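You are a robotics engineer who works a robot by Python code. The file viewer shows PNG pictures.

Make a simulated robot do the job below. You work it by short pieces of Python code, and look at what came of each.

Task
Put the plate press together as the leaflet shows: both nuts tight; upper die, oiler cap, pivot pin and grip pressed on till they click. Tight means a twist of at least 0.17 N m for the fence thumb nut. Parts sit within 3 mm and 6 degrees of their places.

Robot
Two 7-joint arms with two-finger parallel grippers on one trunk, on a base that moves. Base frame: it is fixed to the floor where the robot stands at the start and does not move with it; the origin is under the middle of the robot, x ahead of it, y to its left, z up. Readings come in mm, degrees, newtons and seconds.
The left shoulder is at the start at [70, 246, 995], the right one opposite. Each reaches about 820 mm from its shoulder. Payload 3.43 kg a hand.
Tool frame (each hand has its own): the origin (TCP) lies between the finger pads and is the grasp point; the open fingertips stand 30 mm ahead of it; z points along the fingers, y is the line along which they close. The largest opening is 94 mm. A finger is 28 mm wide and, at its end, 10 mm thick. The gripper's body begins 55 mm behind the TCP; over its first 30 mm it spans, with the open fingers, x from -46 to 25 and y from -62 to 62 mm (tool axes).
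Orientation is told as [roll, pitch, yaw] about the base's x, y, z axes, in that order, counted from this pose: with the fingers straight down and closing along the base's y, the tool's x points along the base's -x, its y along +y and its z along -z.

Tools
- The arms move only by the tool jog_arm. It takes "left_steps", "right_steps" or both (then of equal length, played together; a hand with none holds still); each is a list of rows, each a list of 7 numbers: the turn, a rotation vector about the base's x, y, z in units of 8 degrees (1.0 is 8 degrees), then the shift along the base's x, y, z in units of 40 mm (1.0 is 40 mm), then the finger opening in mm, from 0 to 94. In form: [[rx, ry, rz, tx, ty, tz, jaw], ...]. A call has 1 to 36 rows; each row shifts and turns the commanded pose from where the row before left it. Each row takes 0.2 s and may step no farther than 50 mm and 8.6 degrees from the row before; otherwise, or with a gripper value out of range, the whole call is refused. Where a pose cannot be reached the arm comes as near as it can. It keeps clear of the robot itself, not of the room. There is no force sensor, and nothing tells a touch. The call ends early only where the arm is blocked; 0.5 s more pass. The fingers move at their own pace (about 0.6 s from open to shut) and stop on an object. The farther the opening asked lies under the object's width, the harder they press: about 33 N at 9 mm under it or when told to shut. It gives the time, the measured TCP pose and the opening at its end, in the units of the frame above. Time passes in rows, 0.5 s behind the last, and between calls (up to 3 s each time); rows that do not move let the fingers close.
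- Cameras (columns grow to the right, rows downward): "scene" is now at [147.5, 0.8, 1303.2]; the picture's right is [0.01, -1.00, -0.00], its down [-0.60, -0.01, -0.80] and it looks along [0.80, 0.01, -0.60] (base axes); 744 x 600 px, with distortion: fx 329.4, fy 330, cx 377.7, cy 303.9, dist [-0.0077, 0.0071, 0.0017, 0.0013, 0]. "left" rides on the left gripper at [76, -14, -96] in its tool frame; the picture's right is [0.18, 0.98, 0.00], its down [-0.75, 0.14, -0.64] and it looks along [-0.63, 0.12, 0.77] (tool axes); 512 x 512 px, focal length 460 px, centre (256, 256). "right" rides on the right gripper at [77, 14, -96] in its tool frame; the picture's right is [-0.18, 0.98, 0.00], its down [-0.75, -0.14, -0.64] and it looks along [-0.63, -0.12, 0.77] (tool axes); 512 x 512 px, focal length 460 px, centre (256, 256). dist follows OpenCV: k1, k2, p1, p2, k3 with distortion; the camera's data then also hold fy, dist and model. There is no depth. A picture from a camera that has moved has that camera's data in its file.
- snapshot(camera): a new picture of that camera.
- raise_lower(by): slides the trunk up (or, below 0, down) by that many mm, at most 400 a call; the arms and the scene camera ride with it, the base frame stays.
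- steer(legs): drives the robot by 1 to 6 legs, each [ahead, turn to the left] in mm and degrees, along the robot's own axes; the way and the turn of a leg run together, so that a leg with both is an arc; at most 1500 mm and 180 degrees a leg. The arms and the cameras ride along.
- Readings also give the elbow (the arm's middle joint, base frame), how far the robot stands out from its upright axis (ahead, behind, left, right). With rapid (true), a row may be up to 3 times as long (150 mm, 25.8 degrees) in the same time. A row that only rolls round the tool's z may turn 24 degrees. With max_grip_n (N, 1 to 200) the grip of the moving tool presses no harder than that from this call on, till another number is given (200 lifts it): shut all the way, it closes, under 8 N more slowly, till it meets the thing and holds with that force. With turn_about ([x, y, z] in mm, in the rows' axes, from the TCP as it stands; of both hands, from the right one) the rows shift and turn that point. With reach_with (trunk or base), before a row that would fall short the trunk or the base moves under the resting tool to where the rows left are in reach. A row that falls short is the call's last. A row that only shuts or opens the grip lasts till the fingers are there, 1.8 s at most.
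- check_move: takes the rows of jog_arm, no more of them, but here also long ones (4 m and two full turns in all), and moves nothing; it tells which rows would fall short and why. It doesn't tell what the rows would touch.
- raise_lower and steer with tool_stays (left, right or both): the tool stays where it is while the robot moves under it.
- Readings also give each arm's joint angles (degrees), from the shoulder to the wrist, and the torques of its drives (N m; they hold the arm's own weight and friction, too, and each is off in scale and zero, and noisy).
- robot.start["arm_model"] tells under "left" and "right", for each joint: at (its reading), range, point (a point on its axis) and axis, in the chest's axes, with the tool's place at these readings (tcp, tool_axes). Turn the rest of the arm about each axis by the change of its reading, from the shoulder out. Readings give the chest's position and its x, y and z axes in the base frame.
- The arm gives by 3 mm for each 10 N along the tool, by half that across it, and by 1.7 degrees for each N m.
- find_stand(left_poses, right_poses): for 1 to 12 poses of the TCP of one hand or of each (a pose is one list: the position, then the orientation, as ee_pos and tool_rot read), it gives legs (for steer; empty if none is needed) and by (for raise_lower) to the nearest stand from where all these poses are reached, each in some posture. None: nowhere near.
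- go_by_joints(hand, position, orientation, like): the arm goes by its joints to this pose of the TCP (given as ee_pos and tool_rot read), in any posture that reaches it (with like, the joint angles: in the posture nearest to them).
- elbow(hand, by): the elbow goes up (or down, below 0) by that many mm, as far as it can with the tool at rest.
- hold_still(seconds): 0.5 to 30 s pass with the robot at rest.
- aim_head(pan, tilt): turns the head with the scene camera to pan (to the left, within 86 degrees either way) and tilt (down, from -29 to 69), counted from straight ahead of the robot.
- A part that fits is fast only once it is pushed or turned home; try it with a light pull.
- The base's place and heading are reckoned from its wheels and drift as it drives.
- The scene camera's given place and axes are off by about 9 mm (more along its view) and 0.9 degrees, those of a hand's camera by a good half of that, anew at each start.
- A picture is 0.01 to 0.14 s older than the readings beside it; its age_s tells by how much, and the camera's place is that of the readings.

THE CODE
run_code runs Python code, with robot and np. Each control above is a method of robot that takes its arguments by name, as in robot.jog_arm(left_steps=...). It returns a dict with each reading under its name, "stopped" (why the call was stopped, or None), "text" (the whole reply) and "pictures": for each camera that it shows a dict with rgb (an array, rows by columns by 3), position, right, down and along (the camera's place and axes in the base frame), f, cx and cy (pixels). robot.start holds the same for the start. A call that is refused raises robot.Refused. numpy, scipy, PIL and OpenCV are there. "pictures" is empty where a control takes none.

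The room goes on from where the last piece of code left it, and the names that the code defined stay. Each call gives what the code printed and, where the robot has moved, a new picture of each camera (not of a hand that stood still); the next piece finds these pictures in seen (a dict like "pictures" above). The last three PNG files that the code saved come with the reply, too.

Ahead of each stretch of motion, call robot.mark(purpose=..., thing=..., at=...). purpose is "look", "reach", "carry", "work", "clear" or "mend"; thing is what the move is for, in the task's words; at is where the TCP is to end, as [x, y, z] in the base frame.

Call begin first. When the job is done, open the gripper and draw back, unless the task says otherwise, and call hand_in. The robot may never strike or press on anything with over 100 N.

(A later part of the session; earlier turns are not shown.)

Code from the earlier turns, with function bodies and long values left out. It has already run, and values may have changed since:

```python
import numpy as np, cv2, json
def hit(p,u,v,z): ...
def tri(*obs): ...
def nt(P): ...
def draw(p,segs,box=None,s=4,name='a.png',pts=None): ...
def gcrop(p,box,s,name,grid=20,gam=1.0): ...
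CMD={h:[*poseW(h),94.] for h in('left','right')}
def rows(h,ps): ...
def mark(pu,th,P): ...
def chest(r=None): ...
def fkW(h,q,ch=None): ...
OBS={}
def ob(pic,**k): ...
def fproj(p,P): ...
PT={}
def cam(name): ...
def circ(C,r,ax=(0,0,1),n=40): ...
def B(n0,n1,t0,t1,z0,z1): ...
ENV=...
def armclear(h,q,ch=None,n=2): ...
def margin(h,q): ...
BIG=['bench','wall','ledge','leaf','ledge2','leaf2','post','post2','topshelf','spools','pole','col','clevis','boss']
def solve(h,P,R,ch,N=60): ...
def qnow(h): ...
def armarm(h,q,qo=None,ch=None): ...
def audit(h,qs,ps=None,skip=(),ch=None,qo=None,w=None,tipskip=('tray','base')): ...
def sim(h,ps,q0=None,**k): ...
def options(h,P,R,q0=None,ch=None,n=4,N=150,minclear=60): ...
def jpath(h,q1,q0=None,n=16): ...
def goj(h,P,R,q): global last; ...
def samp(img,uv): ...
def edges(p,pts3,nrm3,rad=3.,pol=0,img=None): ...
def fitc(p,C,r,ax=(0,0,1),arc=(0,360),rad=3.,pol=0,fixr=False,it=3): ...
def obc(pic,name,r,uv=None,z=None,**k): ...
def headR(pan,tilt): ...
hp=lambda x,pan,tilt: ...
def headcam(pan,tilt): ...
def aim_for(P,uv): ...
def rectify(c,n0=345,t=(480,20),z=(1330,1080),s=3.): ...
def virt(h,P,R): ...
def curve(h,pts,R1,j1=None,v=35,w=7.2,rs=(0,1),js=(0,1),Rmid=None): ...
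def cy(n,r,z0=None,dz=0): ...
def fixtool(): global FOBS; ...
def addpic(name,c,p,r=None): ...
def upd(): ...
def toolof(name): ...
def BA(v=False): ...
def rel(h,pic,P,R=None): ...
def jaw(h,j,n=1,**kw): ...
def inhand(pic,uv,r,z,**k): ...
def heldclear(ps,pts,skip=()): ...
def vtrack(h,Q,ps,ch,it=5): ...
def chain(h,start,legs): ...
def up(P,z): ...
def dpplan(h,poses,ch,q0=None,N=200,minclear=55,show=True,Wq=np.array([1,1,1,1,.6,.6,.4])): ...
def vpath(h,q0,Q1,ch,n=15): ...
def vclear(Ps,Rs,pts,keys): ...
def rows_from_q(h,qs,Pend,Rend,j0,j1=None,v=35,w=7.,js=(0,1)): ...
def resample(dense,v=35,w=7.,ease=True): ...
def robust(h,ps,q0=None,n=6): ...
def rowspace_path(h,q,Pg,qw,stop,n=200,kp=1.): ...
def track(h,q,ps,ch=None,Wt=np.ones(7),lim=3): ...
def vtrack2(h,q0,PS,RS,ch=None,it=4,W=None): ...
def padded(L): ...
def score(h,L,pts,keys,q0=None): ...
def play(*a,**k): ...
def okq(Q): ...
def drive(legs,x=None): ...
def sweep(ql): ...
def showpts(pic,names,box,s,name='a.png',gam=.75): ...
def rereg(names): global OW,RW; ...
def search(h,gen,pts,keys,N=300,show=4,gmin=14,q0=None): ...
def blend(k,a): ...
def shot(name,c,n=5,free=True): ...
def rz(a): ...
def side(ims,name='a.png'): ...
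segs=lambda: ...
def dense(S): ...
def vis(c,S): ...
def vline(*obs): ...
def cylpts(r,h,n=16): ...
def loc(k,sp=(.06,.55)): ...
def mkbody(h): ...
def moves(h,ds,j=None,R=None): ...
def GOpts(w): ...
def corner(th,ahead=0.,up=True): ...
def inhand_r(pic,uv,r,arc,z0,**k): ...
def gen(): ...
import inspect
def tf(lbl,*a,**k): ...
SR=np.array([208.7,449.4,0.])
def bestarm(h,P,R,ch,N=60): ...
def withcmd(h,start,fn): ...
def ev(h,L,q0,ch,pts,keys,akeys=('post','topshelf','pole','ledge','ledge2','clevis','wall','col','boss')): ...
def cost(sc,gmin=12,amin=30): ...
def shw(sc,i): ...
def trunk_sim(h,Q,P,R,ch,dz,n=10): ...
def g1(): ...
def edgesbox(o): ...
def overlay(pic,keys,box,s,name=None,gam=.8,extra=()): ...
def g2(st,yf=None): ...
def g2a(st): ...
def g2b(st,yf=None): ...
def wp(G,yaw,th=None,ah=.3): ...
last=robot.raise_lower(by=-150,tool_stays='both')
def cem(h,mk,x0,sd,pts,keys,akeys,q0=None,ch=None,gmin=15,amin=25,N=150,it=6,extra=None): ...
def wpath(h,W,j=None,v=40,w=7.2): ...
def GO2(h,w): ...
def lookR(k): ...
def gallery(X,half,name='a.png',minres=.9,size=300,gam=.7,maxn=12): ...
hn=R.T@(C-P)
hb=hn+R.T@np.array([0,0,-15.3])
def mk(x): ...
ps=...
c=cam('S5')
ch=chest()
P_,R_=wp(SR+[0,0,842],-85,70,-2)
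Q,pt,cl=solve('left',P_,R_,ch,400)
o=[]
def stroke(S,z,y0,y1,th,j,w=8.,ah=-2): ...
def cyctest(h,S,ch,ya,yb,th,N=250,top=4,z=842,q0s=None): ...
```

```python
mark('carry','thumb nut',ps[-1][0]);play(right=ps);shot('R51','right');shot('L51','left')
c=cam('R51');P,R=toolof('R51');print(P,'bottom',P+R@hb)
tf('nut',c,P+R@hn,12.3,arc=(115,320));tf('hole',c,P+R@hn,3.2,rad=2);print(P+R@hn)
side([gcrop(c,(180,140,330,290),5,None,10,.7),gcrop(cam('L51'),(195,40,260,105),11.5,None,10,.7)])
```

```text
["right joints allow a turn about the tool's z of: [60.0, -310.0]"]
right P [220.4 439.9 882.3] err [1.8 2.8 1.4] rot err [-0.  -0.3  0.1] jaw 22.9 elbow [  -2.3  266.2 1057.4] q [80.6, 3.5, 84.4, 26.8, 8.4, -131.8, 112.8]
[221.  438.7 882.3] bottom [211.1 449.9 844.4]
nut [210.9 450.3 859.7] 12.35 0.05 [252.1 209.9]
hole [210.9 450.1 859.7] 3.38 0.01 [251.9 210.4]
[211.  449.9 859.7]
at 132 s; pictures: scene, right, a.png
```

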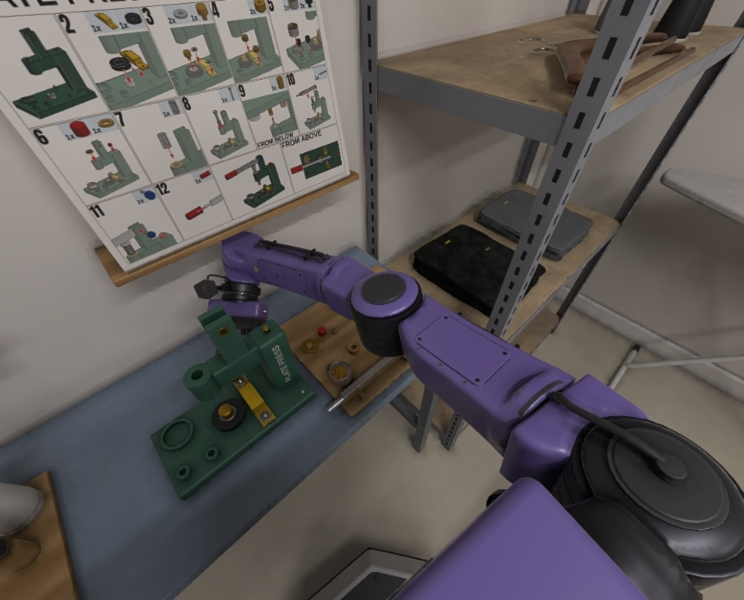

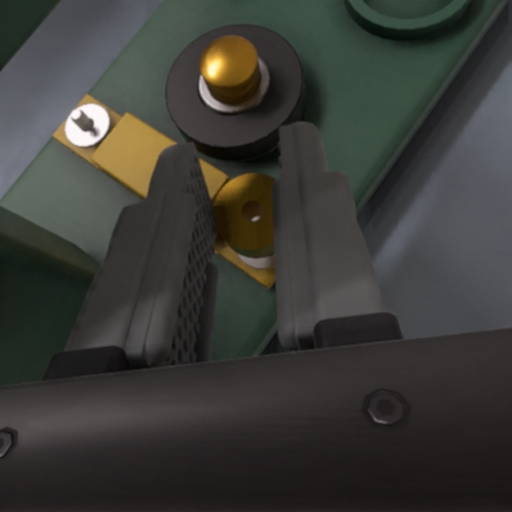

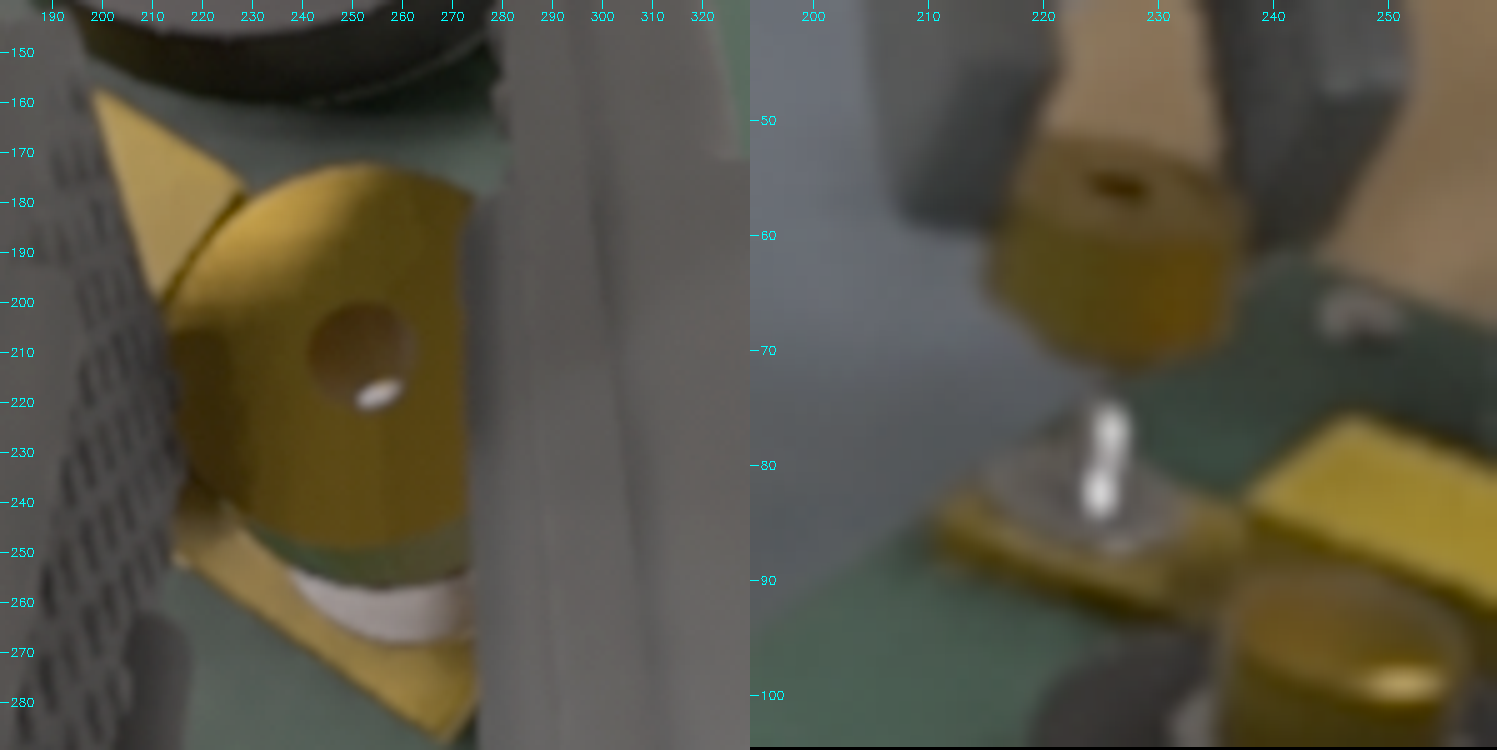

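```python
ch=chest();qL=qnow('left')
for G,y,th in(([185,530,862],-70,70),([150,580,885],-65,70),([100,600,900],-60,70),([60,640,940],-60,65),([30,600,950],-55,65),([0,640,980],-60,60)):
    P_,R_=wp(G,y,th,-2);Q,pt,cl=solve('left',P_,R_,ch,300)
    if not len(Q): print('none');continue
    d=np.abs(Q-[125,-2,15,115,150,-60,20]).sum(1);q=Q[d.argmin()];print(G,q.round(),pt[d.argmin(),3].round());qs=jpath('left',q,qL);audit('left',qs,w=60)
    print('    ',[fkW('left',x)[0].round().astype(int).tolist() for x in qs[3:-1:3]])
```

```text
[185, 530, 862] [129.  14.   9. 119. 126. -60.  20.] [  34.  812. 1261.]
 arm [(25, 'tpins', 9), (36, 'pole', 8), (62, 'spools', 15)] grip [(2.1, 'boss*', 12), (17.3, 'ldieP*', 15), (18.0, 'arm*', 14), (27.1, 'anvil*', 15)] arms 41 jmargin 12 end q [129, 14, 9, 119, 126, -60, 20]
     [[77, 743, 1009], [101, 658, 1018], [115, 582, 990], [132, 540, 933]]
[150, 580, 885] [138.   7.  -2. 132. 137. -75.  24.] [   5.  789. 1302.]
 arm [(37, 'tpins', 8), (63, 'pole', 15), (75, 'ttray', 10)] grip [(29.2, 'boss*', 13), (37.9, 'arm*', 12), (51.6, 'sock1*', 15), (53.6, 'sock2*', 15)] arms 98 jmargin 12 end q [138, 7, -2, 132, 137, -75, 24]
     [[57, 724, 1025], [59, 637, 1045], [58, 569, 1017], [76, 548, 951]]
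none
none
none
none
at 132 s; pictures: none, as the robot has not moved
```

```python
for G,y,th in(([165,570,880],-68,70),([175,565,875],-70,68)):
  P_,R_=wp(G,y,th,-2);Q,pt,cl=solve('left',P_,R_,ch,400)
  for ref in([130,5,5,125,140,-70,20],[132,-5,0,125,150,-75,30],[128,18,12,125,125,-60,15]):
    d=np.abs(Q-ref).sum(1);q=Q[d.argmin()];print(G,q.round(),pt[d.argmin(),3].round());qs=jpath('left',q,qL);audit('left',qs,w=60)
for x in qs[::2]:
    t,R_x,p=fkW('left',x);print(t.round(),'wrist',p[5].round(),'elbow',p[3].round(),R_x[:,2].round(1),armclear('left',x))
```

```text
[165, 570, 880] [136.  10.   1. 127. 130. -70.  24.] [  13.  803. 1291.]
 arm [(31, 'tpins', 8), (43, 'pole', 15), (70, 'ttray', 10)] grip [(19.2, 'boss*', 12), (32.3, 'arm*', 12), (46.4, 'sock1*', 15), (47.7, 'tpins', 7)] arms 82 jmargin 12 end q [136, 10, 1, 127, 130, -70, 24]
[165, 570, 880] [136.   3.  -2. 127. 136. -77.  30.] [  11.  768. 1294.]
 arm [(27, 'tpins', 8), (43, 'pole', 15), (64, 'ttray', 10)] grip [(21.0, 'boss*', 13), (30.3, 'arm*', 12), (45.8, 'tpins', 7), (46.4, 'sock1*', 15)] arms 82 jmargin 12 end q [136, 3, -2, 127, 136, -77, 30]
[165, 570, 880] [136.  20.   4. 127. 123. -60.  18.] [  13.  847. 1281.]
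 arm [(35, 'tpins', 9), (43, 'pole', 15), (77, 'ttray', 10)] grip [(23.2, 'boss*', 12), (38.6, 'arm*', 12), (46.4, 'sock1*', 15), (50.3, 'tpins', 8)] arms 82 jmargin 12 end q [136, 20, 4, 127, 123, -60, 18]
[175, 565, 875] [135.   8.   1. 124. 128. -69.  28.] [  15.  788. 1290.]
 arm [(27, 'tpins', 8), (31, 'pole', 15), (67, 'ttray', 10)] grip [(13.2, 'boss*', 12), (28.3, 'arm*', 12), (42.0, 'sock1*', 15), (43.4, 'pole', 15)] arms 72 jmargin 12 end q [135, 8, 1, 124, 128, -69, 28]
[175, 565, 875] [135.   2.  -2. 124. 132. -75.  32.] [  13.  760. 1292.]
 arm [(23, 'tpins', 8), (31, 'pole', 15), (61, 'ttray', 10)] grip [(14.4, 'boss*', 12), (25.8, 'arm*', 12), (40.3, 'sock2', 13), (40.8, 'tpins', 7)] arms 73 jmargin 12 end q [135, 2, -2, 124, 132, -75, 32]
[175, 565, 875] [135.  18.   5. 124. 120. -58.  22.] [  16.  837. 1281.]
 arm [(31, 'pole', 15), (33, 'tpins', 9), (69, 'spools', 15)] grip [(18.9, 'boss*', 12), (35.8, 'arm*', 12), (42.0, 'sock1*', 15), (43.4, 'pole', 15)] arms 71 jmargin 12 end q [135, 18, 5, 124, 120, -58, 22]
[ 38. 833. 976.] wrist [ -33. 1009.  990.] elbow [-347. 1041. 1106.] [ 0.4 -0.9 -0.1] [(92, 'tpins'), (128, 'ttray')]
[  63.  770. 1001.] wrist [ 17. 951. 967.] elbow [-275. 1067. 1087.] [ 0.2 -1.   0.2] [(56, 'tpins'), (98, 'ttray')]
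[  80.  712. 1018.] wrist [ 51. 889. 956.] elbow [-199. 1073. 1083.] [ 0.1 -0.9  0.3] [(43, 'tpins'), (86, 'ttray')]
[  90.  657. 1022.] wrist [ 70. 831. 950.] elbow [-125. 1061. 1097.] [ 0.1 -0.9  0.4] [(37, 'tpins'), (55, 'pole')]
[  96.  607. 1009.] wrist [ 78. 786. 947.] elbow [ -61. 1032. 1127.] [ 0.1 -0.9  0.3] [(34, 'tpins'), (45, 'pole')]
[102. 571. 980.] wrist [ 82. 756. 945.] elbow [ -14.  989. 1168.] [ 0.1 -1.   0.2] [(34, 'tpins'), (50, 'pole')]
[116. 556. 942.] wrist [ 88. 744. 947.] elbow [  14.  934. 1214.] [ 0.2 -1.  -0. ] [(40, 'tpins'), (46, 'pole')]
[146. 568. 908.] wrist [100. 745. 959.] elbow [  21.  870. 1260.] [ 0.2 -0.9 -0.3] [(38, 'pole'), (51, 'tpins')]
at 132 s; pictures: none, as the robot has not moved
```

```python
c=cam('S5')
def height(c,base,top,z0):
    b=hit(c,*base,z0);zs=np.arange(z0,z0+350,1.);X=np.c_[np.full_like(zs,b[0]),np.full_like(zs,b[1]),zs];d=np.linalg.norm(fproj(c,X)-top,axis=1);return b.round(),zs[d.argmin()],d.min().round(1)
print(height(c,(118,461),(88,435),825),height(c,(68,460),(32,435),825),height(c,(130,432),(118,421),812),height(c,(186,402),(170,368),812))
showpts('S5',[],(0,330,260,560),4)
```

```text
(array([120., 861., 825.]), np.float64(918.0), np.float64(2.2)) (array([120., 952., 825.]), np.float64(918.0), np.float64(3.2)) (array([183., 884., 812.]), np.float64(855.0), np.float64(1.7)) (array([253., 806., 812.]), np.float64(916.0), np.float64(4.2))
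at 132 s; pictures: a.png
```

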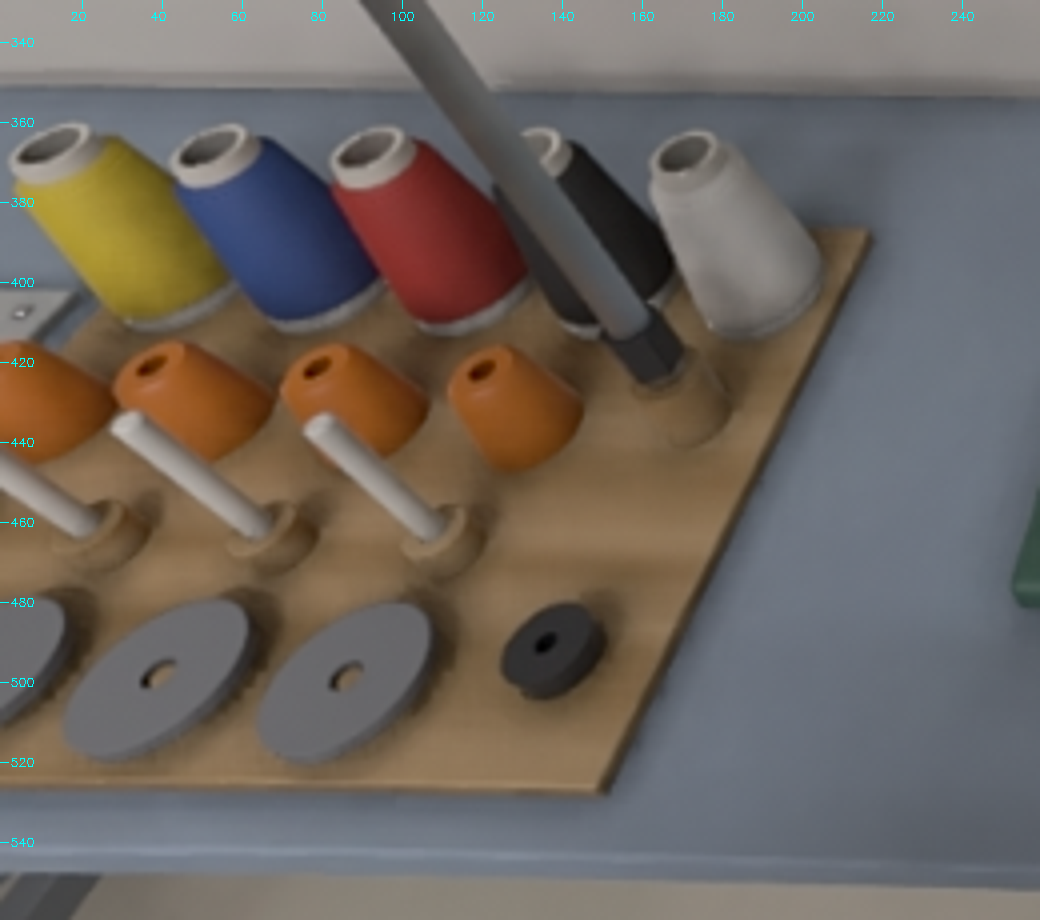

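```python
print(height(c,(107,462),(79,437),828),height(c,(64,461),(31,436),828))
ENV['wpins']=B(108,128,862,1200,817,925);ENV['tpins']=B(30,210,775,1200,817,865);BIG.append('wpins')
for G,y,th in(([150,580,930],-65,70),([150,580,930],-62,62),([140,590,950],-62,65),([160,580,910],-62,55),([150,590,920],-55,55)):
  P_,R_=wp(G,y,th,-2);Q,pt,cl=solve('left',P_,R_,ch,300)
  if not len(Q):print('none');continue
  for ref in([140,10,0,130,135,-70,20],):
    d=np.abs(Q-ref).sum(1);q=Q[d.argmin()];print(G,y,th,q.round(),pt[d.argmin(),3].round());qs=jpath('left',q,qL);audit('left',qs,w=60)
```

```text
(array([116., 877., 828.]), np.float64(914.0), np.float64(0.7)) (array([117., 955., 828.]), np.float64(915.0), np.float64(1.0))
[150, 580, 930] -65 70 [149.   7.  -2. 136. 133. -70.  29.] [ -33.  796. 1337.]
 arm [(21, 'wpins', 4), (53, 'tpins', 3), (62, 'pole', 6)] grip [(26.7, 'boss*', 13), (34.0, 'wpins', 4), (37.8, 'arm*', 13), (46.7, 'wpins*', 0)] arms 110 jmargin 8 end q [149, 7, -2, 136, 133, -70, 29]
[150, 580, 930] -62 62 [154.  10.   2. 138. 129. -53.  26.] [ -56.  808. 1352.]
 arm [(26, 'wpins', 4), (56, 'pole', 6), (61, 'tpins', 2)] grip [(18.2, 'boss*', 13), (29.0, 'arm*', 13), (39.8, 'wpins', 4), (46.7, 'wpins*', 0)] arms 108 jmargin 6 end q [154, 10, 2, 138, 129, -53, 26]
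none
[160, 580, 910] -62 55 [153.   6.   4. 134. 125. -45.  30.] [ -51.  790. 1350.]
 arm [(22, 'wpins', 4), (49, 'pole', 6), (61, 'tpins', 2)] grip [(9.4, 'boss*', 13), (18.0, 'arm*', 12), (35.0, 'wpins', 4), (46.7, 'wpins*', 0)] arms 92 jmargin 10 end q [153, 6, 4, 134, 125, -45, 30]
[150, 590, 920] -55 55 [158.   4.   4. 140. 137. -46.  27.] [ -74.  780. 1364.]
 arm [(31, 'wpins', 4), (57, 'pole', 6), (65, 'tpins', 2)] grip [(17.9, 'boss*', 13), (27.6, 'arm*', 13), (45.9, 'wpins', 3), (46.7, 'wpins*', 0)] arms 107 jmargin 4 end q [158, 4, 4, 140, 137, -46, 27]
at 132 s; pictures: none, as the robot has not moved
```

```python
P_,R_=wp([148,582,935],-64,68,-2);Q,pt,cl=solve('left',P_,R_,ch,500);q=Q[np.abs(Q-[149,5,-2,136,134,-70,29]).sum(1).argmin()];print(q.round())
a,g=audit('left',jpath('left',q),w=94)
PL,RL=wp([178,545,866],-72,70,-2)
pl=withcmd('left',(P_,R_,94),lambda:curve('left',[PL],RL,33,v=25));sim('left',pl,q0=q)
```

```text
[151.   3.  -3. 137. 134. -71.  32.]
 arm [(22, 'wpins', 4), (56, 'tpins', 3), (62, 'pole', 6)] grip [(21.5, 'boss*', 13), (32.5, 'arm*', 12), (38.7, 'wpins', 4), (38.7, 'wpins*', 0)] arms 114 jmargin 7 end q [151, 3, -3, 137, 134, -71, 32]
 arm [(34, 'pole', 4), (45, 'tpins', 4), (58, 'spools', 4)] grip [(23.1, 'boss*', 2), (33.4, 'ldieP*', 4), (35.0, 'ringP*', 4), (37.8, 'arm*', 2)] arms 57 jmargin 11 end q [131, 3, 1, 120, 132, -74, 31]
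at 132 s; pictures: none, as the robot has not moved
```

```python
mark('reach','thumb nut',PL);goj('left',P_,R_,q)
if not last['stopped']:
    pl=curve('left',[PL],RL,33,v=25);sim('left',pl);t=robot.check_move(left_steps=rows('left',pl))['text'];print(t)
    if 'short' not in t: play(left=pl)
shot('L52','left');shot('R52','right')
showpts('L52',['studR','studF','ldieP','sock1','cupring','bolt'],(0,0,512,512),2)
```

```text
left P [139.9 600.4 958.9] err [ 0.6  0.5 -0. ] rot err [ 0.  -0.1  0.1] jaw 93.8 elbow [ -47.8  799.9 1346.2] q [152.1, 7.8, -1.3, 137.4, 131.6, -65.5, 29.0]
 arm [(34, 'pole', 4), (45, 'tpins', 4), (58, 'spools', 4)] grip [(23.1, 'boss*', 2), (33.4, 'ldieP*', 4), (35.0, 'ringP*', 4), (37.8, 'arm*', 2)] arms 56 jmargin 11 end q [131, 7, 3, 120, 128, -70, 28]
every row is in reach
["left joints allow a turn about the tool's z of: [120.0, -160.0]"]
left P [170.4 563.8 890. ] err [-1.2 -0.8  0.9] rot err [-0.2  0.2  0.2] jaw 33.1 elbow [  23.6  781.4 1273.5] q [131.8, 7.2, 3.3, 120.5, 128.3, -69.6, 28.1]
at 137 s; pictures: scene, left, a.png
```

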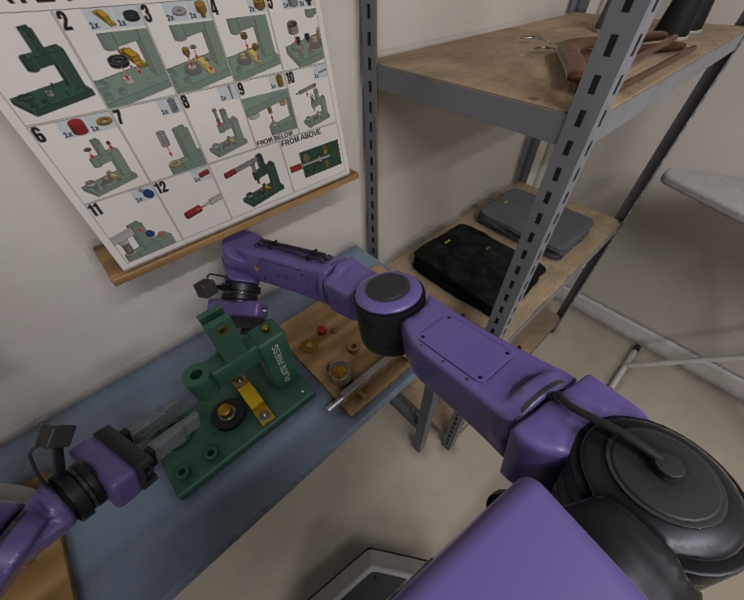

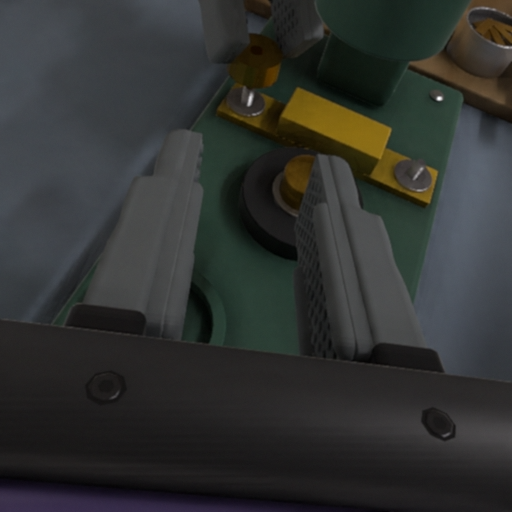

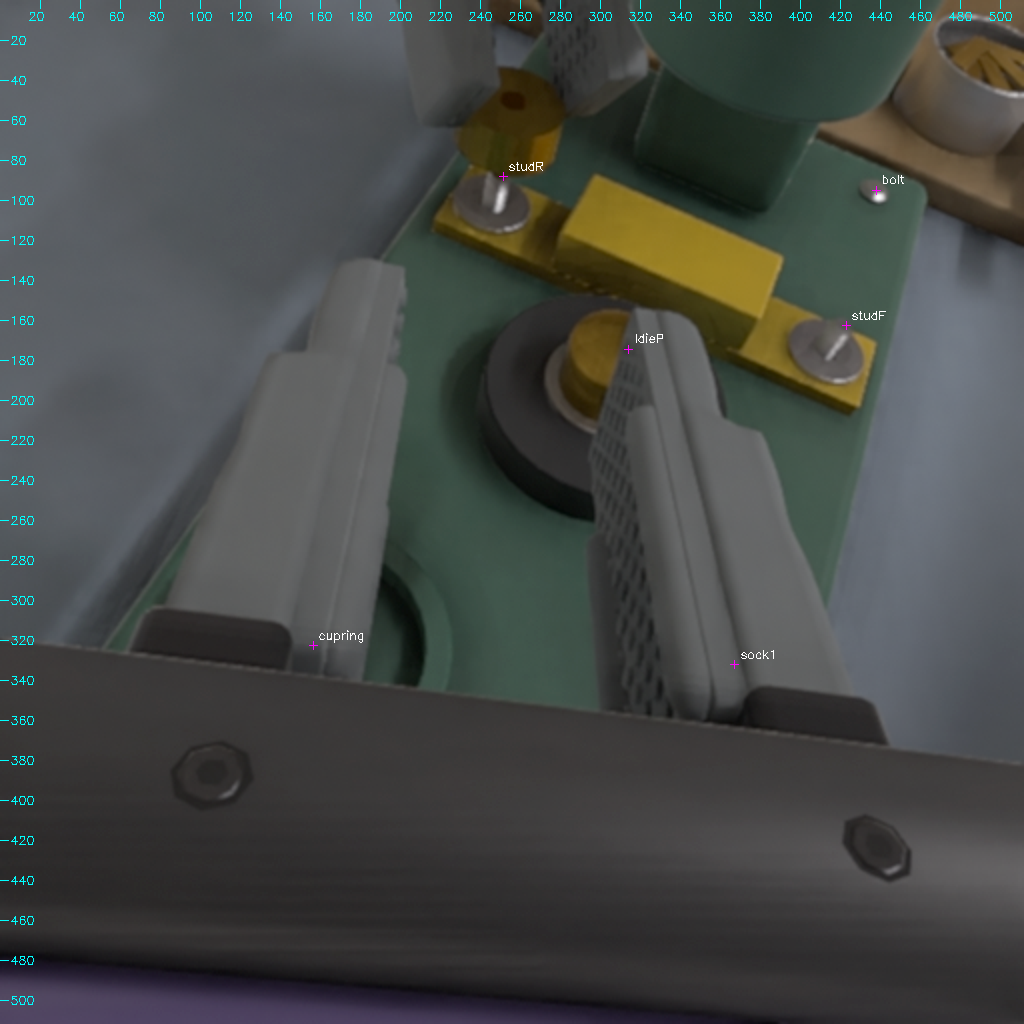

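```python
PT['washRc']=np.array([208.7,449.4,827.4])
cL=cam('L52');cR=cam('R52')
obc('L52','washFc',10.15,uv=(413,175),arc=(20,200));obc('L52','washRc',10.15,uv=(245.5,101),arc=(30,230));obc('L52','bolt',4.5,uv=(436.5,95.5))
obc('R52','washFc',10.15,uv=(87,125),arc=(120,360));obc('R52','washRc',10.15,uv=(261,240),arc=(270,330),fixr=True)
obc('R52','cupring',21.8,arc=(230,330),fixr=True)
side([showpts('L52',['studR','washRc'],(205,25,305,125),7.5,None),showpts('R52',['studR','washRc','studF','washFc','cupring'],(0,0,512,512),1.46,None)])
```

```text
L52 washFc [413.1 175.4] [116.6 449.6 827.4] r 9.82 res 0.13
L52 washRc [244.8 101.3] [210.6 448.8 827.4] r 10.42 res 0.39
L52 bolt [437.1  96.7] [114.5 375.7 823.2] r 2.89 res 0.04
R52 washFc [ 88.3 123.7] [116.6 448.5 827.4] r 9.99 res 0.06
R52 washRc [264.4 240.2] [209.5 448.1 827.4] r 10.15 res 0.02
Traceback (most recent call last):
  File "code169", line 5, in <module>
    obc('R52','cupring',21.8,arc=(230,330),fixr=True)
    ~~~^^^^^^^^^^^^^^^^^^^^^^^^^^^^^^^^^^^^^^^^^^^^^^
  File "code31", line 26, in obc
    C,r,e=fitc(p,C,r,**k);uv=fproj(p,C)[0];OBS.setdefault(name,{})[pic]=uv;print(pic,name,uv,C,'r',round(r,2),'res',round(e,2));return C,r
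          ~~~~^^^^^^^^^^^
  File "code31", line 22, in fitc
    s=least_squares(lambda x:np.r_[f(x),x[2]*1e-3],np.zeros(3),loss='cauchy',f_scale=.35);C=C+s.x[0]*u+s.x[1]*v;r=r+(0 if fixr else s.x[2])
ValueError: Residuals are not finite in the initial point.
at 137 s; pictures: none, as the robot has not moved
```

```python
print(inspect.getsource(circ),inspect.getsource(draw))
def circs(pic,L,box,s,gam=.7):
    c=cam(pic);im=gcrop(c,box,s,None,10,gam);a=np.linspace(0,2*np.pi,49)
    for it in L:
        C,r=it[:2];ax=np.array(it[2] if len(it)>2 else [0,0,1.]);u=np.cross(ax,[0.3,1,0.1]);u/=np.linalg.norm(u);v=np.cross(ax,u)
        X=np.array(C)+r*(np.outer(np.cos(a),u)+np.outer(np.sin(a),v));U_=(fproj(c,X)-box[:2]+.5)*s-.5
        for p in U_[::2]: cv2.circle(im,tuple(int(round(x)) for x in p),1,(255,0,255),-1)
    return im
P,R=toolof('R52');nt=P+R@hn;nb=P+R@hb;print(nt,nb)
side([circs('L52',[(PT['washRc'],10.15),(PT['studR'],2.1),(nt,12.3),(nt,3.2),(nb,12.5)],(205,25,305,125),7.5),circs('R52',[(PT['washRc'],10.15),(nt,12.3),(nb,12.5),(PT['studR'],2.1)],(200,165,310,275),6.8)])
```

```text
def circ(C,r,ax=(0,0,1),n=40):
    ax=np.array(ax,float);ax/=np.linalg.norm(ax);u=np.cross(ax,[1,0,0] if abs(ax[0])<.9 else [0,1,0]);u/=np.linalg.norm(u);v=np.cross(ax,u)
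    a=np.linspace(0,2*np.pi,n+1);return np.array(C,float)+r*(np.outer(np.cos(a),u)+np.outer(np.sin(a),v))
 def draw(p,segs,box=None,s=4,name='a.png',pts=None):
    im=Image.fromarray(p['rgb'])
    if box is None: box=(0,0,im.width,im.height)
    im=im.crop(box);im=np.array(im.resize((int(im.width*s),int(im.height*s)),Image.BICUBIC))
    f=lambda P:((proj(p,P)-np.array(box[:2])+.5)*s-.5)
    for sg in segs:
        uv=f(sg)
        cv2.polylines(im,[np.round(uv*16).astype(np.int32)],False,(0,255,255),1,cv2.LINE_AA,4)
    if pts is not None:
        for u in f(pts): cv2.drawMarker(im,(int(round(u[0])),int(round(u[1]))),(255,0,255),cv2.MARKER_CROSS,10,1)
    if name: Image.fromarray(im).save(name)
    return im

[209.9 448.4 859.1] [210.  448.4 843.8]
at 137 s; pictures: a.png
```

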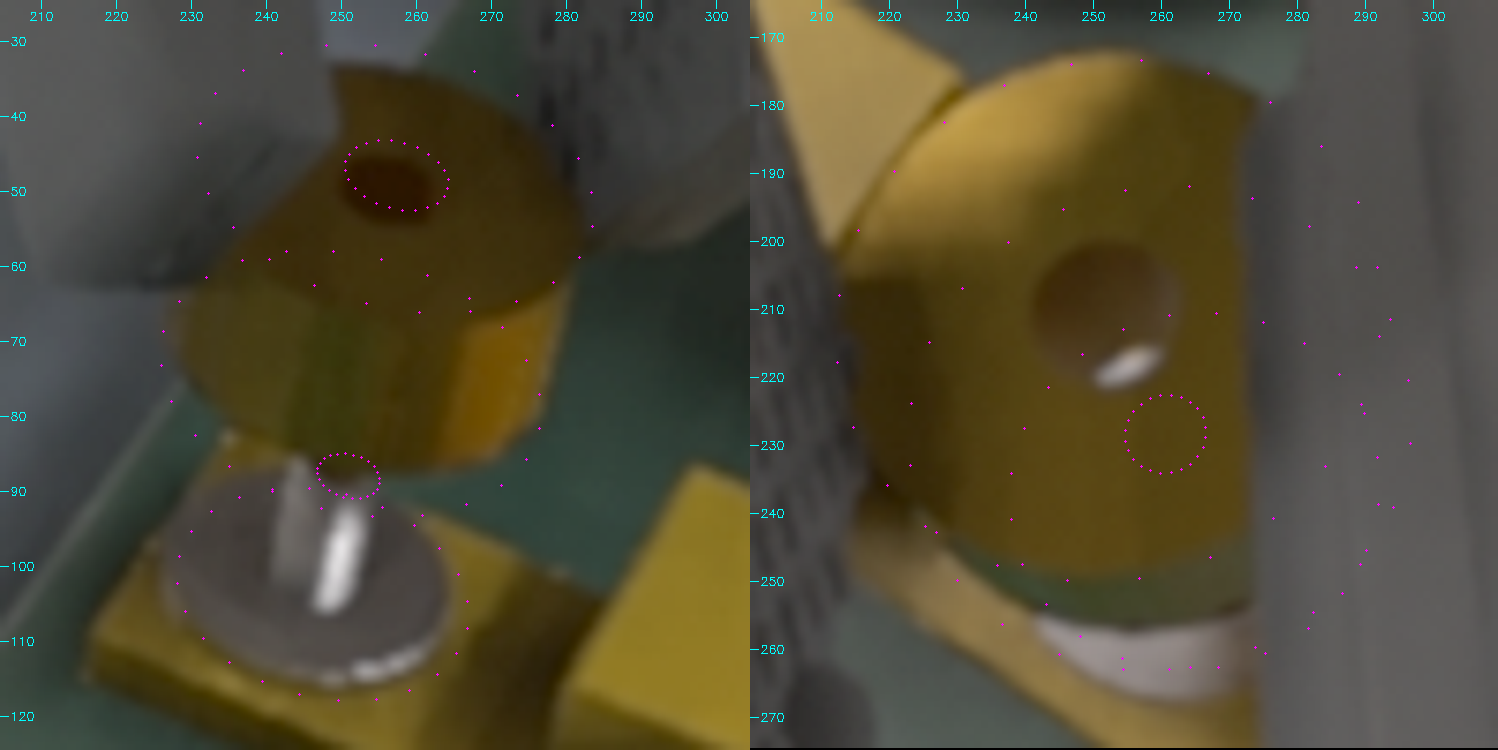

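```python
ob('L52',washRc=(245.2,101.3));OBS['bolt']['L52']=np.array([436.5,95.5])
loc('L52');loc('R52')
cL=cam('L52');cR=cam('R52')
X,e=tri((cL,256,49.8),(cR,251.9,210.4));print(X,e)
P,R=toolof('R52');print('in hand',R.T@(X-P),hn, 'cmd top',CMD['right'][0]+CMD['right'][1]@hn)
```

```text
L52 shift [0.5 0.  0.3] res [ 0.2 -0.9 -1.1 -0.1  1.3  2. ]
R52 shift [ 0.1 -1.2  1.1] res [ 0.4  0.3 -0.3 -0.5]
[209.3 449.7 859. ] [0.1, 0.1]
in hand [-9.4  0.2 24.9] [-9.8 -0.  25.3] cmd top [208.5 448.3 858.3]
at 137 s; pictures: none, as the robot has not moved
```

```python
mark('carry','thumb nut',CMD['right'][0]+[0,0,-9])
play(right=moves('right',[(-.2,-.4,-2.5),(-.2,-.4,-4.8)]))
def nutlook(i,uvL=None):
    shot('L%d'%i,'left');shot('R%d'%i,'right');kR='R%d'%i;kL='L%d'%i;cR=cam(kR)
    obc(kR,'washFc',10.15,uv=fproj(cR,PT['washFc']+[0,-1,0])[0],arc=(120,360));loc(kR)
    for n in('washFc','washRc','bolt'):OBS[n][kL]=OBS[n]['L52']
    loc(kL);cR=cam(kR);cL=cam(kL);P,R=toolof(kR)
    C,r_=tf('hole R',cR,P+R@hn,3.25,rad=2);C2,r2=tf('hole L',cL,C,3.2,rad=3,pol=1);X,e=tri((cR,*fproj(cR,C)[0]),(cL,*fproj(cL,C2)[0]));print('top',X,e,'hand',R.T@(X-P))
    side([circs(kL,[(PT['washRc'],10.15),(X,12.3),(X,3.2)],(205,25,305,125),7.5),circs(kR,[(PT['washRc'],10.15),(X,12.3)],(200,165,310,275),6.8)])
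nutlook(53)
```

```text
["right joints allow a turn about the tool's z of: [60.0, -310.0]"]
right P [219.5 438.6 876.8] err [1.2 1.9 0.7] rot err [-0.  -0.3 -0. ] jaw 22.9 elbow [  -1.9  260.3 1050.4] q [79.3, 4.3, 88.2, 28.1, 4.6, -131.7, 113.5]
R53 washFc [ 83.5 117.4] [116.7 449.3 827.4] r 10.03 res 0.13
R53 shift [ 0.1 -0.2 -0. ] res [ 0.  -0.1]
L53 shift [ 0.7 -0.1  0.2] res [ 0.3 -1.  -1.2 -0.1  1.2  1.9]
hole R [209.2 449.3 853.9] 3.37 0.06 [251.8 210.5]
hole L [207.7 450.  853.9] 3.12 0.14 [257.1  61. ]
top [208.4 449.3 853. ] [0.6, 0.6] hand [-10.2  -0.6  26.4]
at 138 s; pictures: scene, right, a.png
```

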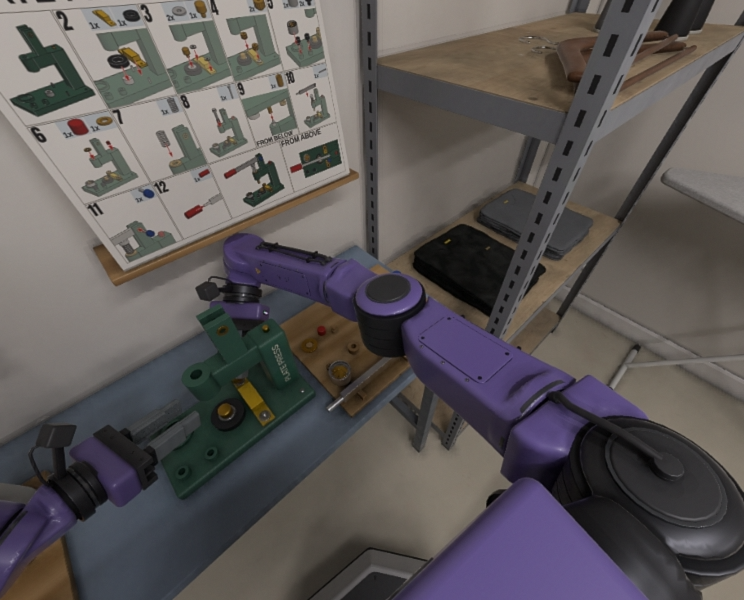

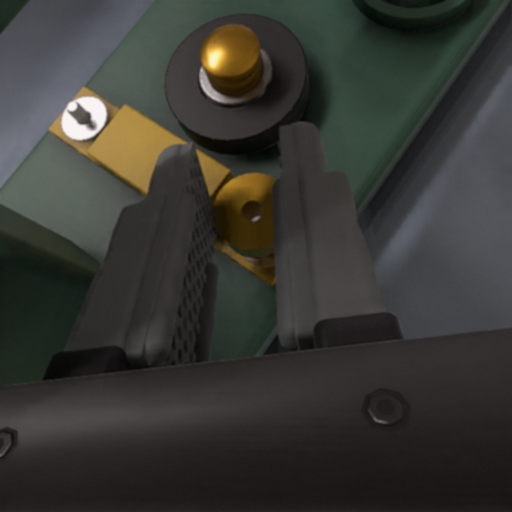

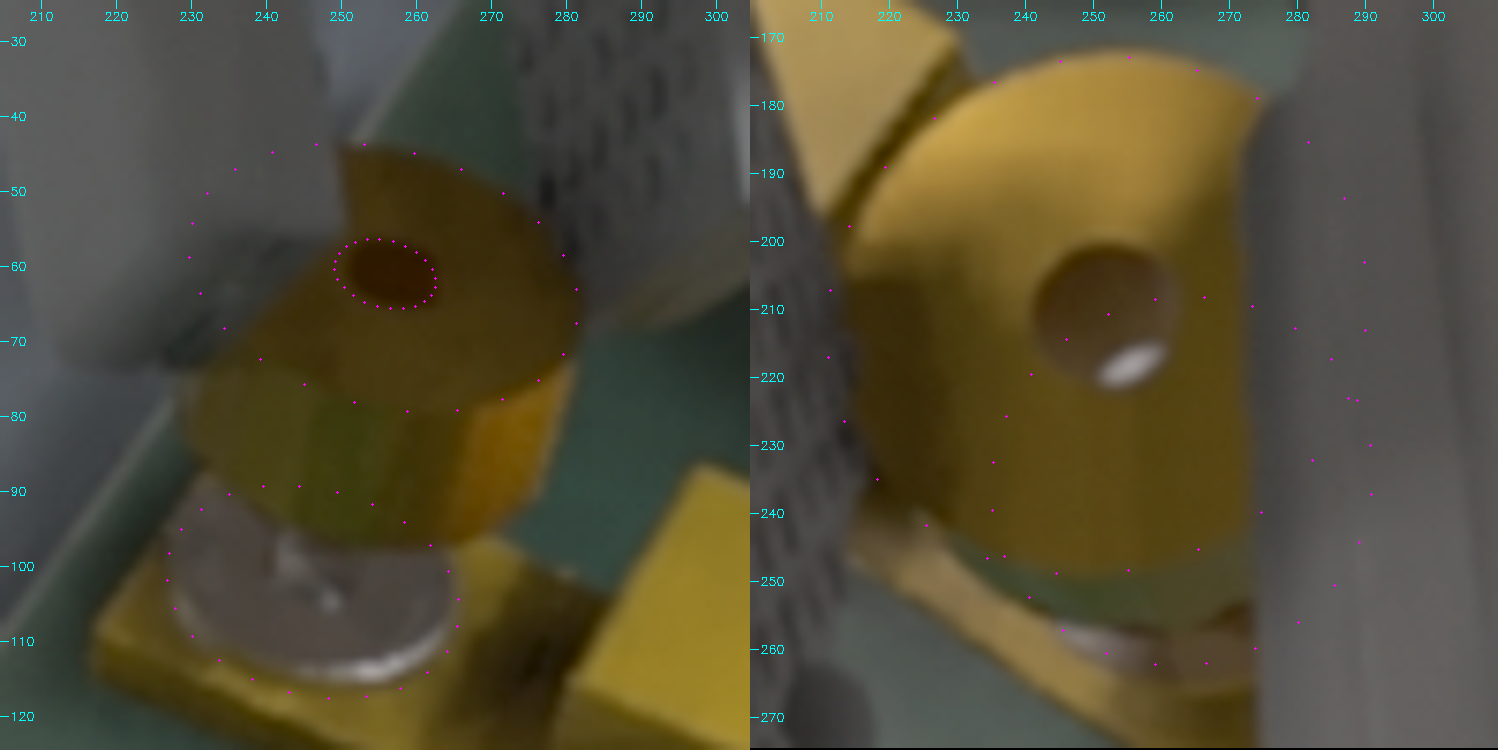

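```python
play(right=moves('right',[(.2,0,-2),(.2,0,-4)]));nutlook(54)
```

```text
["right joints allow a turn about the tool's z of: [60.0, -310.0]"]
right P [218.8 436.9 873.4] err [0.2 0.2 1.3] rot err [ 0.  -0.2 -0. ] jaw 22.9 elbow [  -3.1  265.2 1046.9] q [79.1, 3.7, 88.1, 26.9, 4.7, -132.1, 113.1]
R54 washFc [ 79.1 112. ] [116.3 448.6 827.4] r 10.03 res 0.02
R54 shift [ 0.7 -0.5  0.1] res [ 0.2 -0.1]
L54 shift [ 0.8 -0.   0.2] res [ 0.3 -1.  -1.2 -0.1  1.1  1.9]
hole R [209.4 448.9 850.2] 3.32 0.11 [251.7 210.5]
hole L [208.2 449.2 850.2] 3.15 0.14 [255.3  66.2]
top [208.8 448.8 849.7] [0.5, 0.5] hand [-10.   -0.6  26.1]
at 139 s; pictures: scene, right, a.png
```

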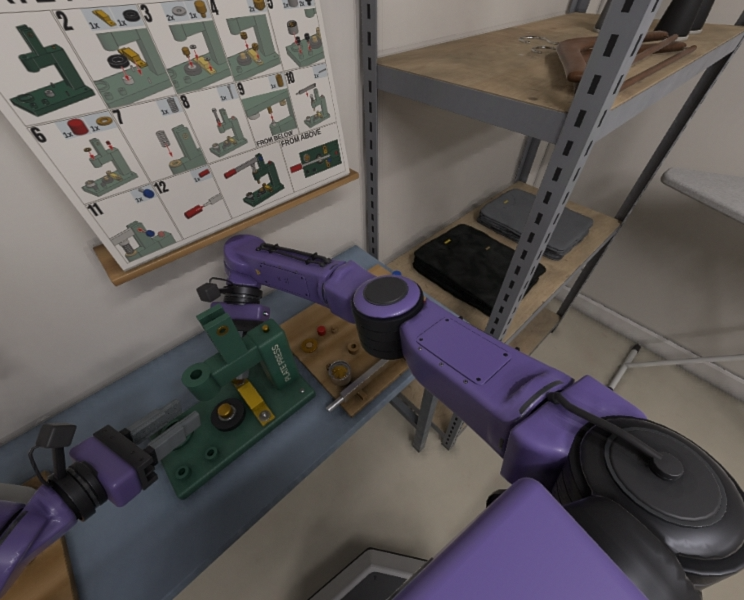

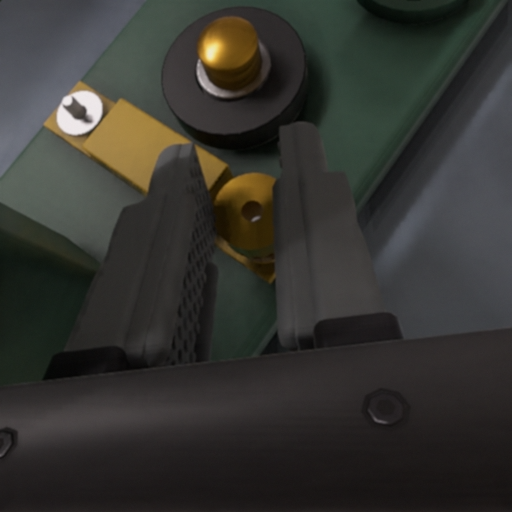

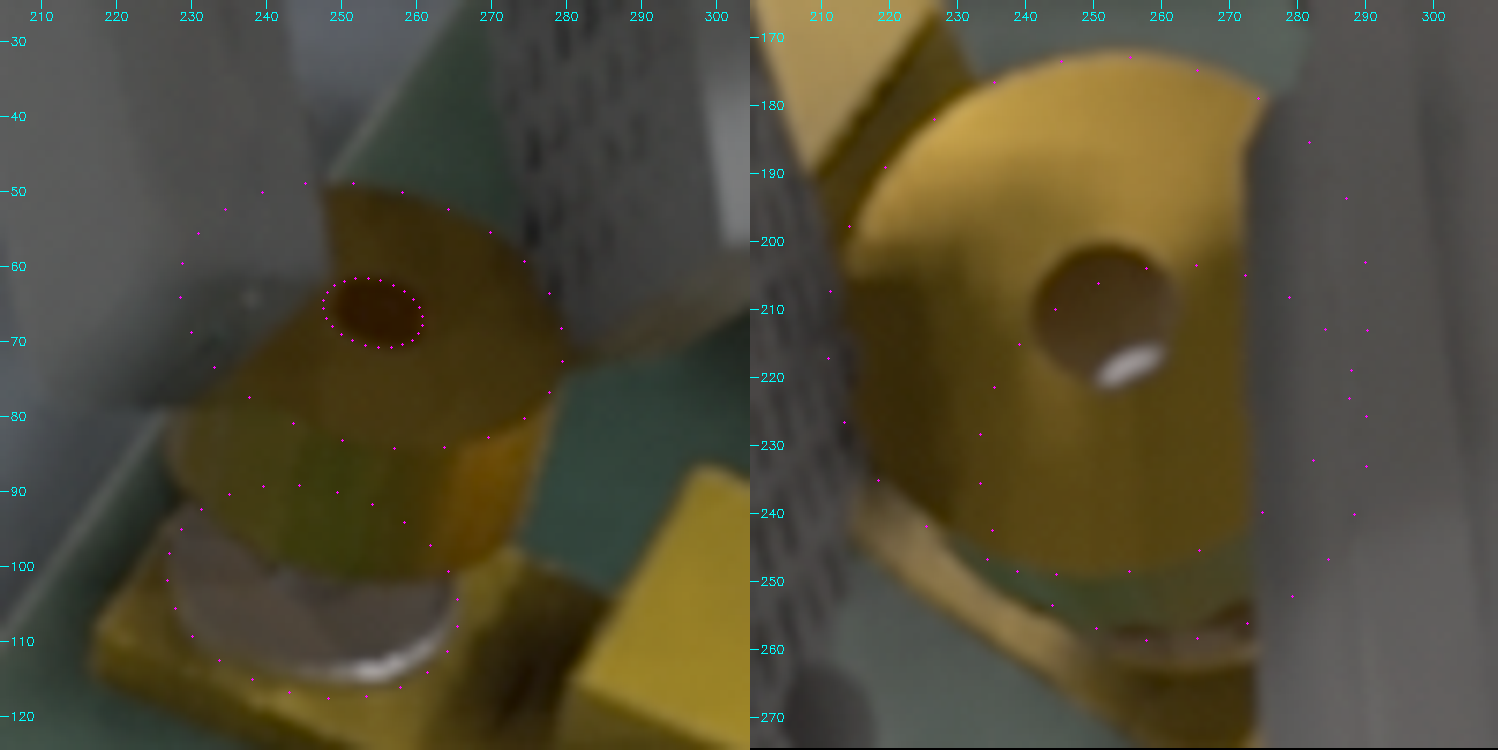

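```python
play(right=moves('right',[(0,0,-1.3),(0,0,-2.6)]));nutlook(55)
```

```text
["right joints allow a turn about the tool's z of: [60.0, -300.0]"]
right P [220.7 437.3 870.7] err [2.1 0.6 1.2] rot err [-0.  -0.1 -0.1] jaw 22.9 elbow [  -1.2  269.4 1046.4] q [78.8, 2.9, 88.0, 25.4, 5.0, -132.7, 113.0]
R55 washFc [ 75.5 107.2] [116.5 449.  827.4] r 10.02 res 0.03
R55 shift [ 0.4 -0.3  0. ] res [ 0.1 -0.1]
L55 shift [0.8 0.  0.3] res [ 0.3 -1.  -1.3 -0.1  1.1  1.9]
hole R [210.  448.4 847.7] 3.24 0.0 [251.7 210.7]
hole L [208.7 449.3 847.7] 3.17 0.16 [253.1  70.3]
top [209.3 448.5 846.8] [0.4, 0.4] hand [-10.2  -0.5  26.3]
at 140 s; pictures: scene, a.png
```

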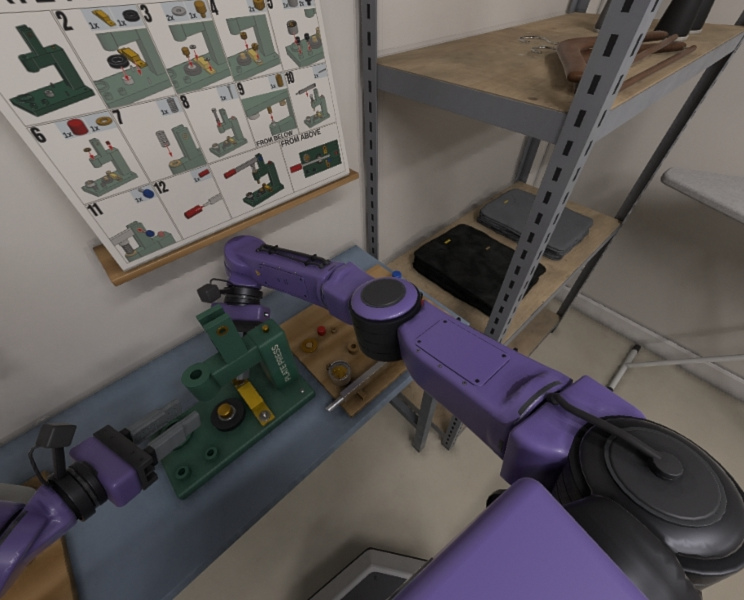

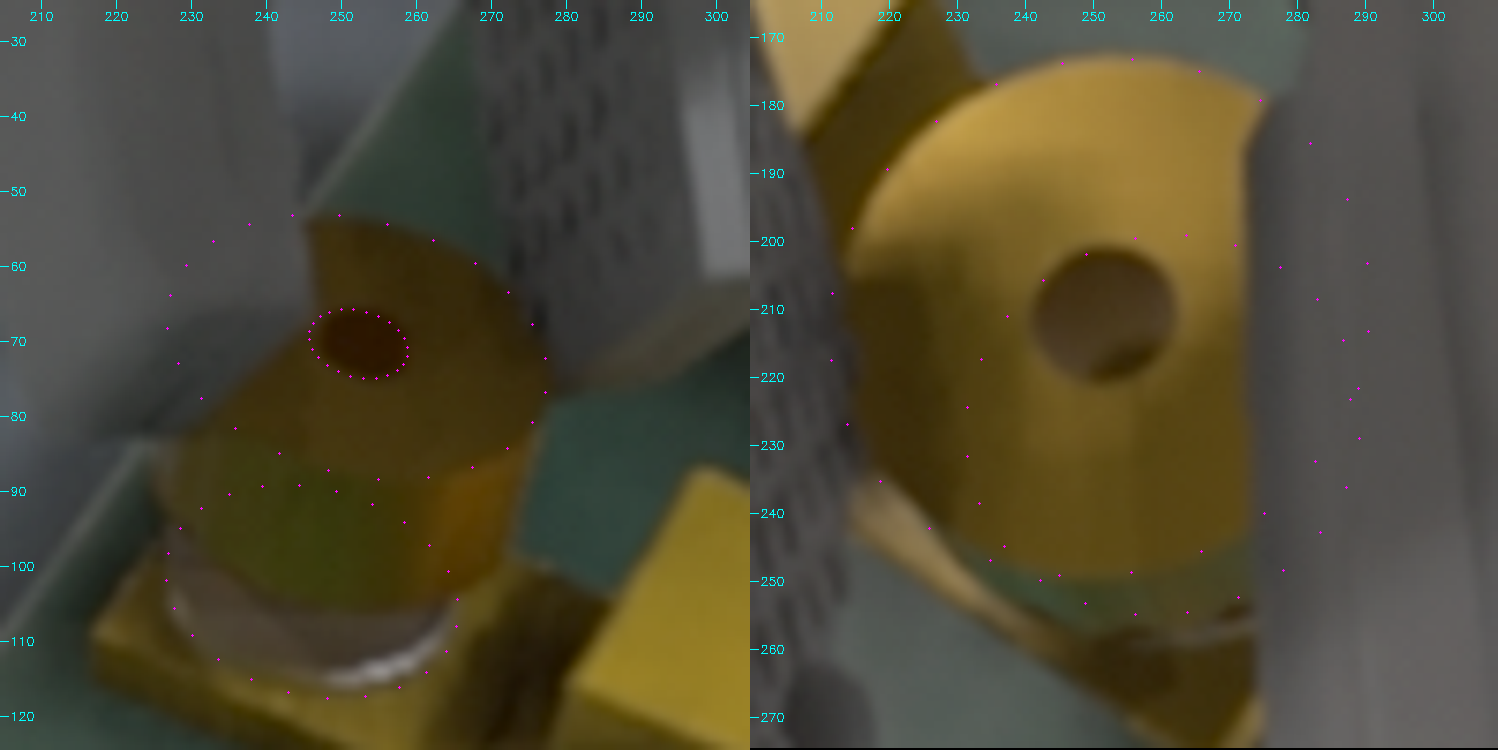

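```python
play(right=moves('right',[(-.3,.3,-1.3),(-.3,.3,-2.6)]));nutlook(56)
```

```text
["right joints allow a turn about the tool's z of: [60.0, -300.0]"]
right P [220.7 437.3 870.7] err [2.4 0.3 3.8] rot err [ 0.  -0.2 -0.1] jaw 22.9 elbow [  -2.4  271.4 1049. ] q [78.8, 2.2, 87.9, 24.2, 5.3, -133.4, 113.0]
R56 washFc [ 75.5 107.2] [117.  449.1 827.4] r 10.04 res 0.02
R56 shift [ 0.1 -0.4 -0.1] res [ 0.  -0.1]
L56 shift [0.3 0.3 0.4] res [ 0.2 -0.9 -1.5  0.   0.8  2. ]
hole R [210.7 448.3 848.4] 3.24 0.0 [251.6 210.7]
hole L [210.1 447.3 848.4] 3.54 0.0 [252.   65.6]
top [210.3 448.  848.7] [0.4, 0.4] hand [-9.5 -0.4 25.2]
at 141 s; pictures: scene, a.png
```

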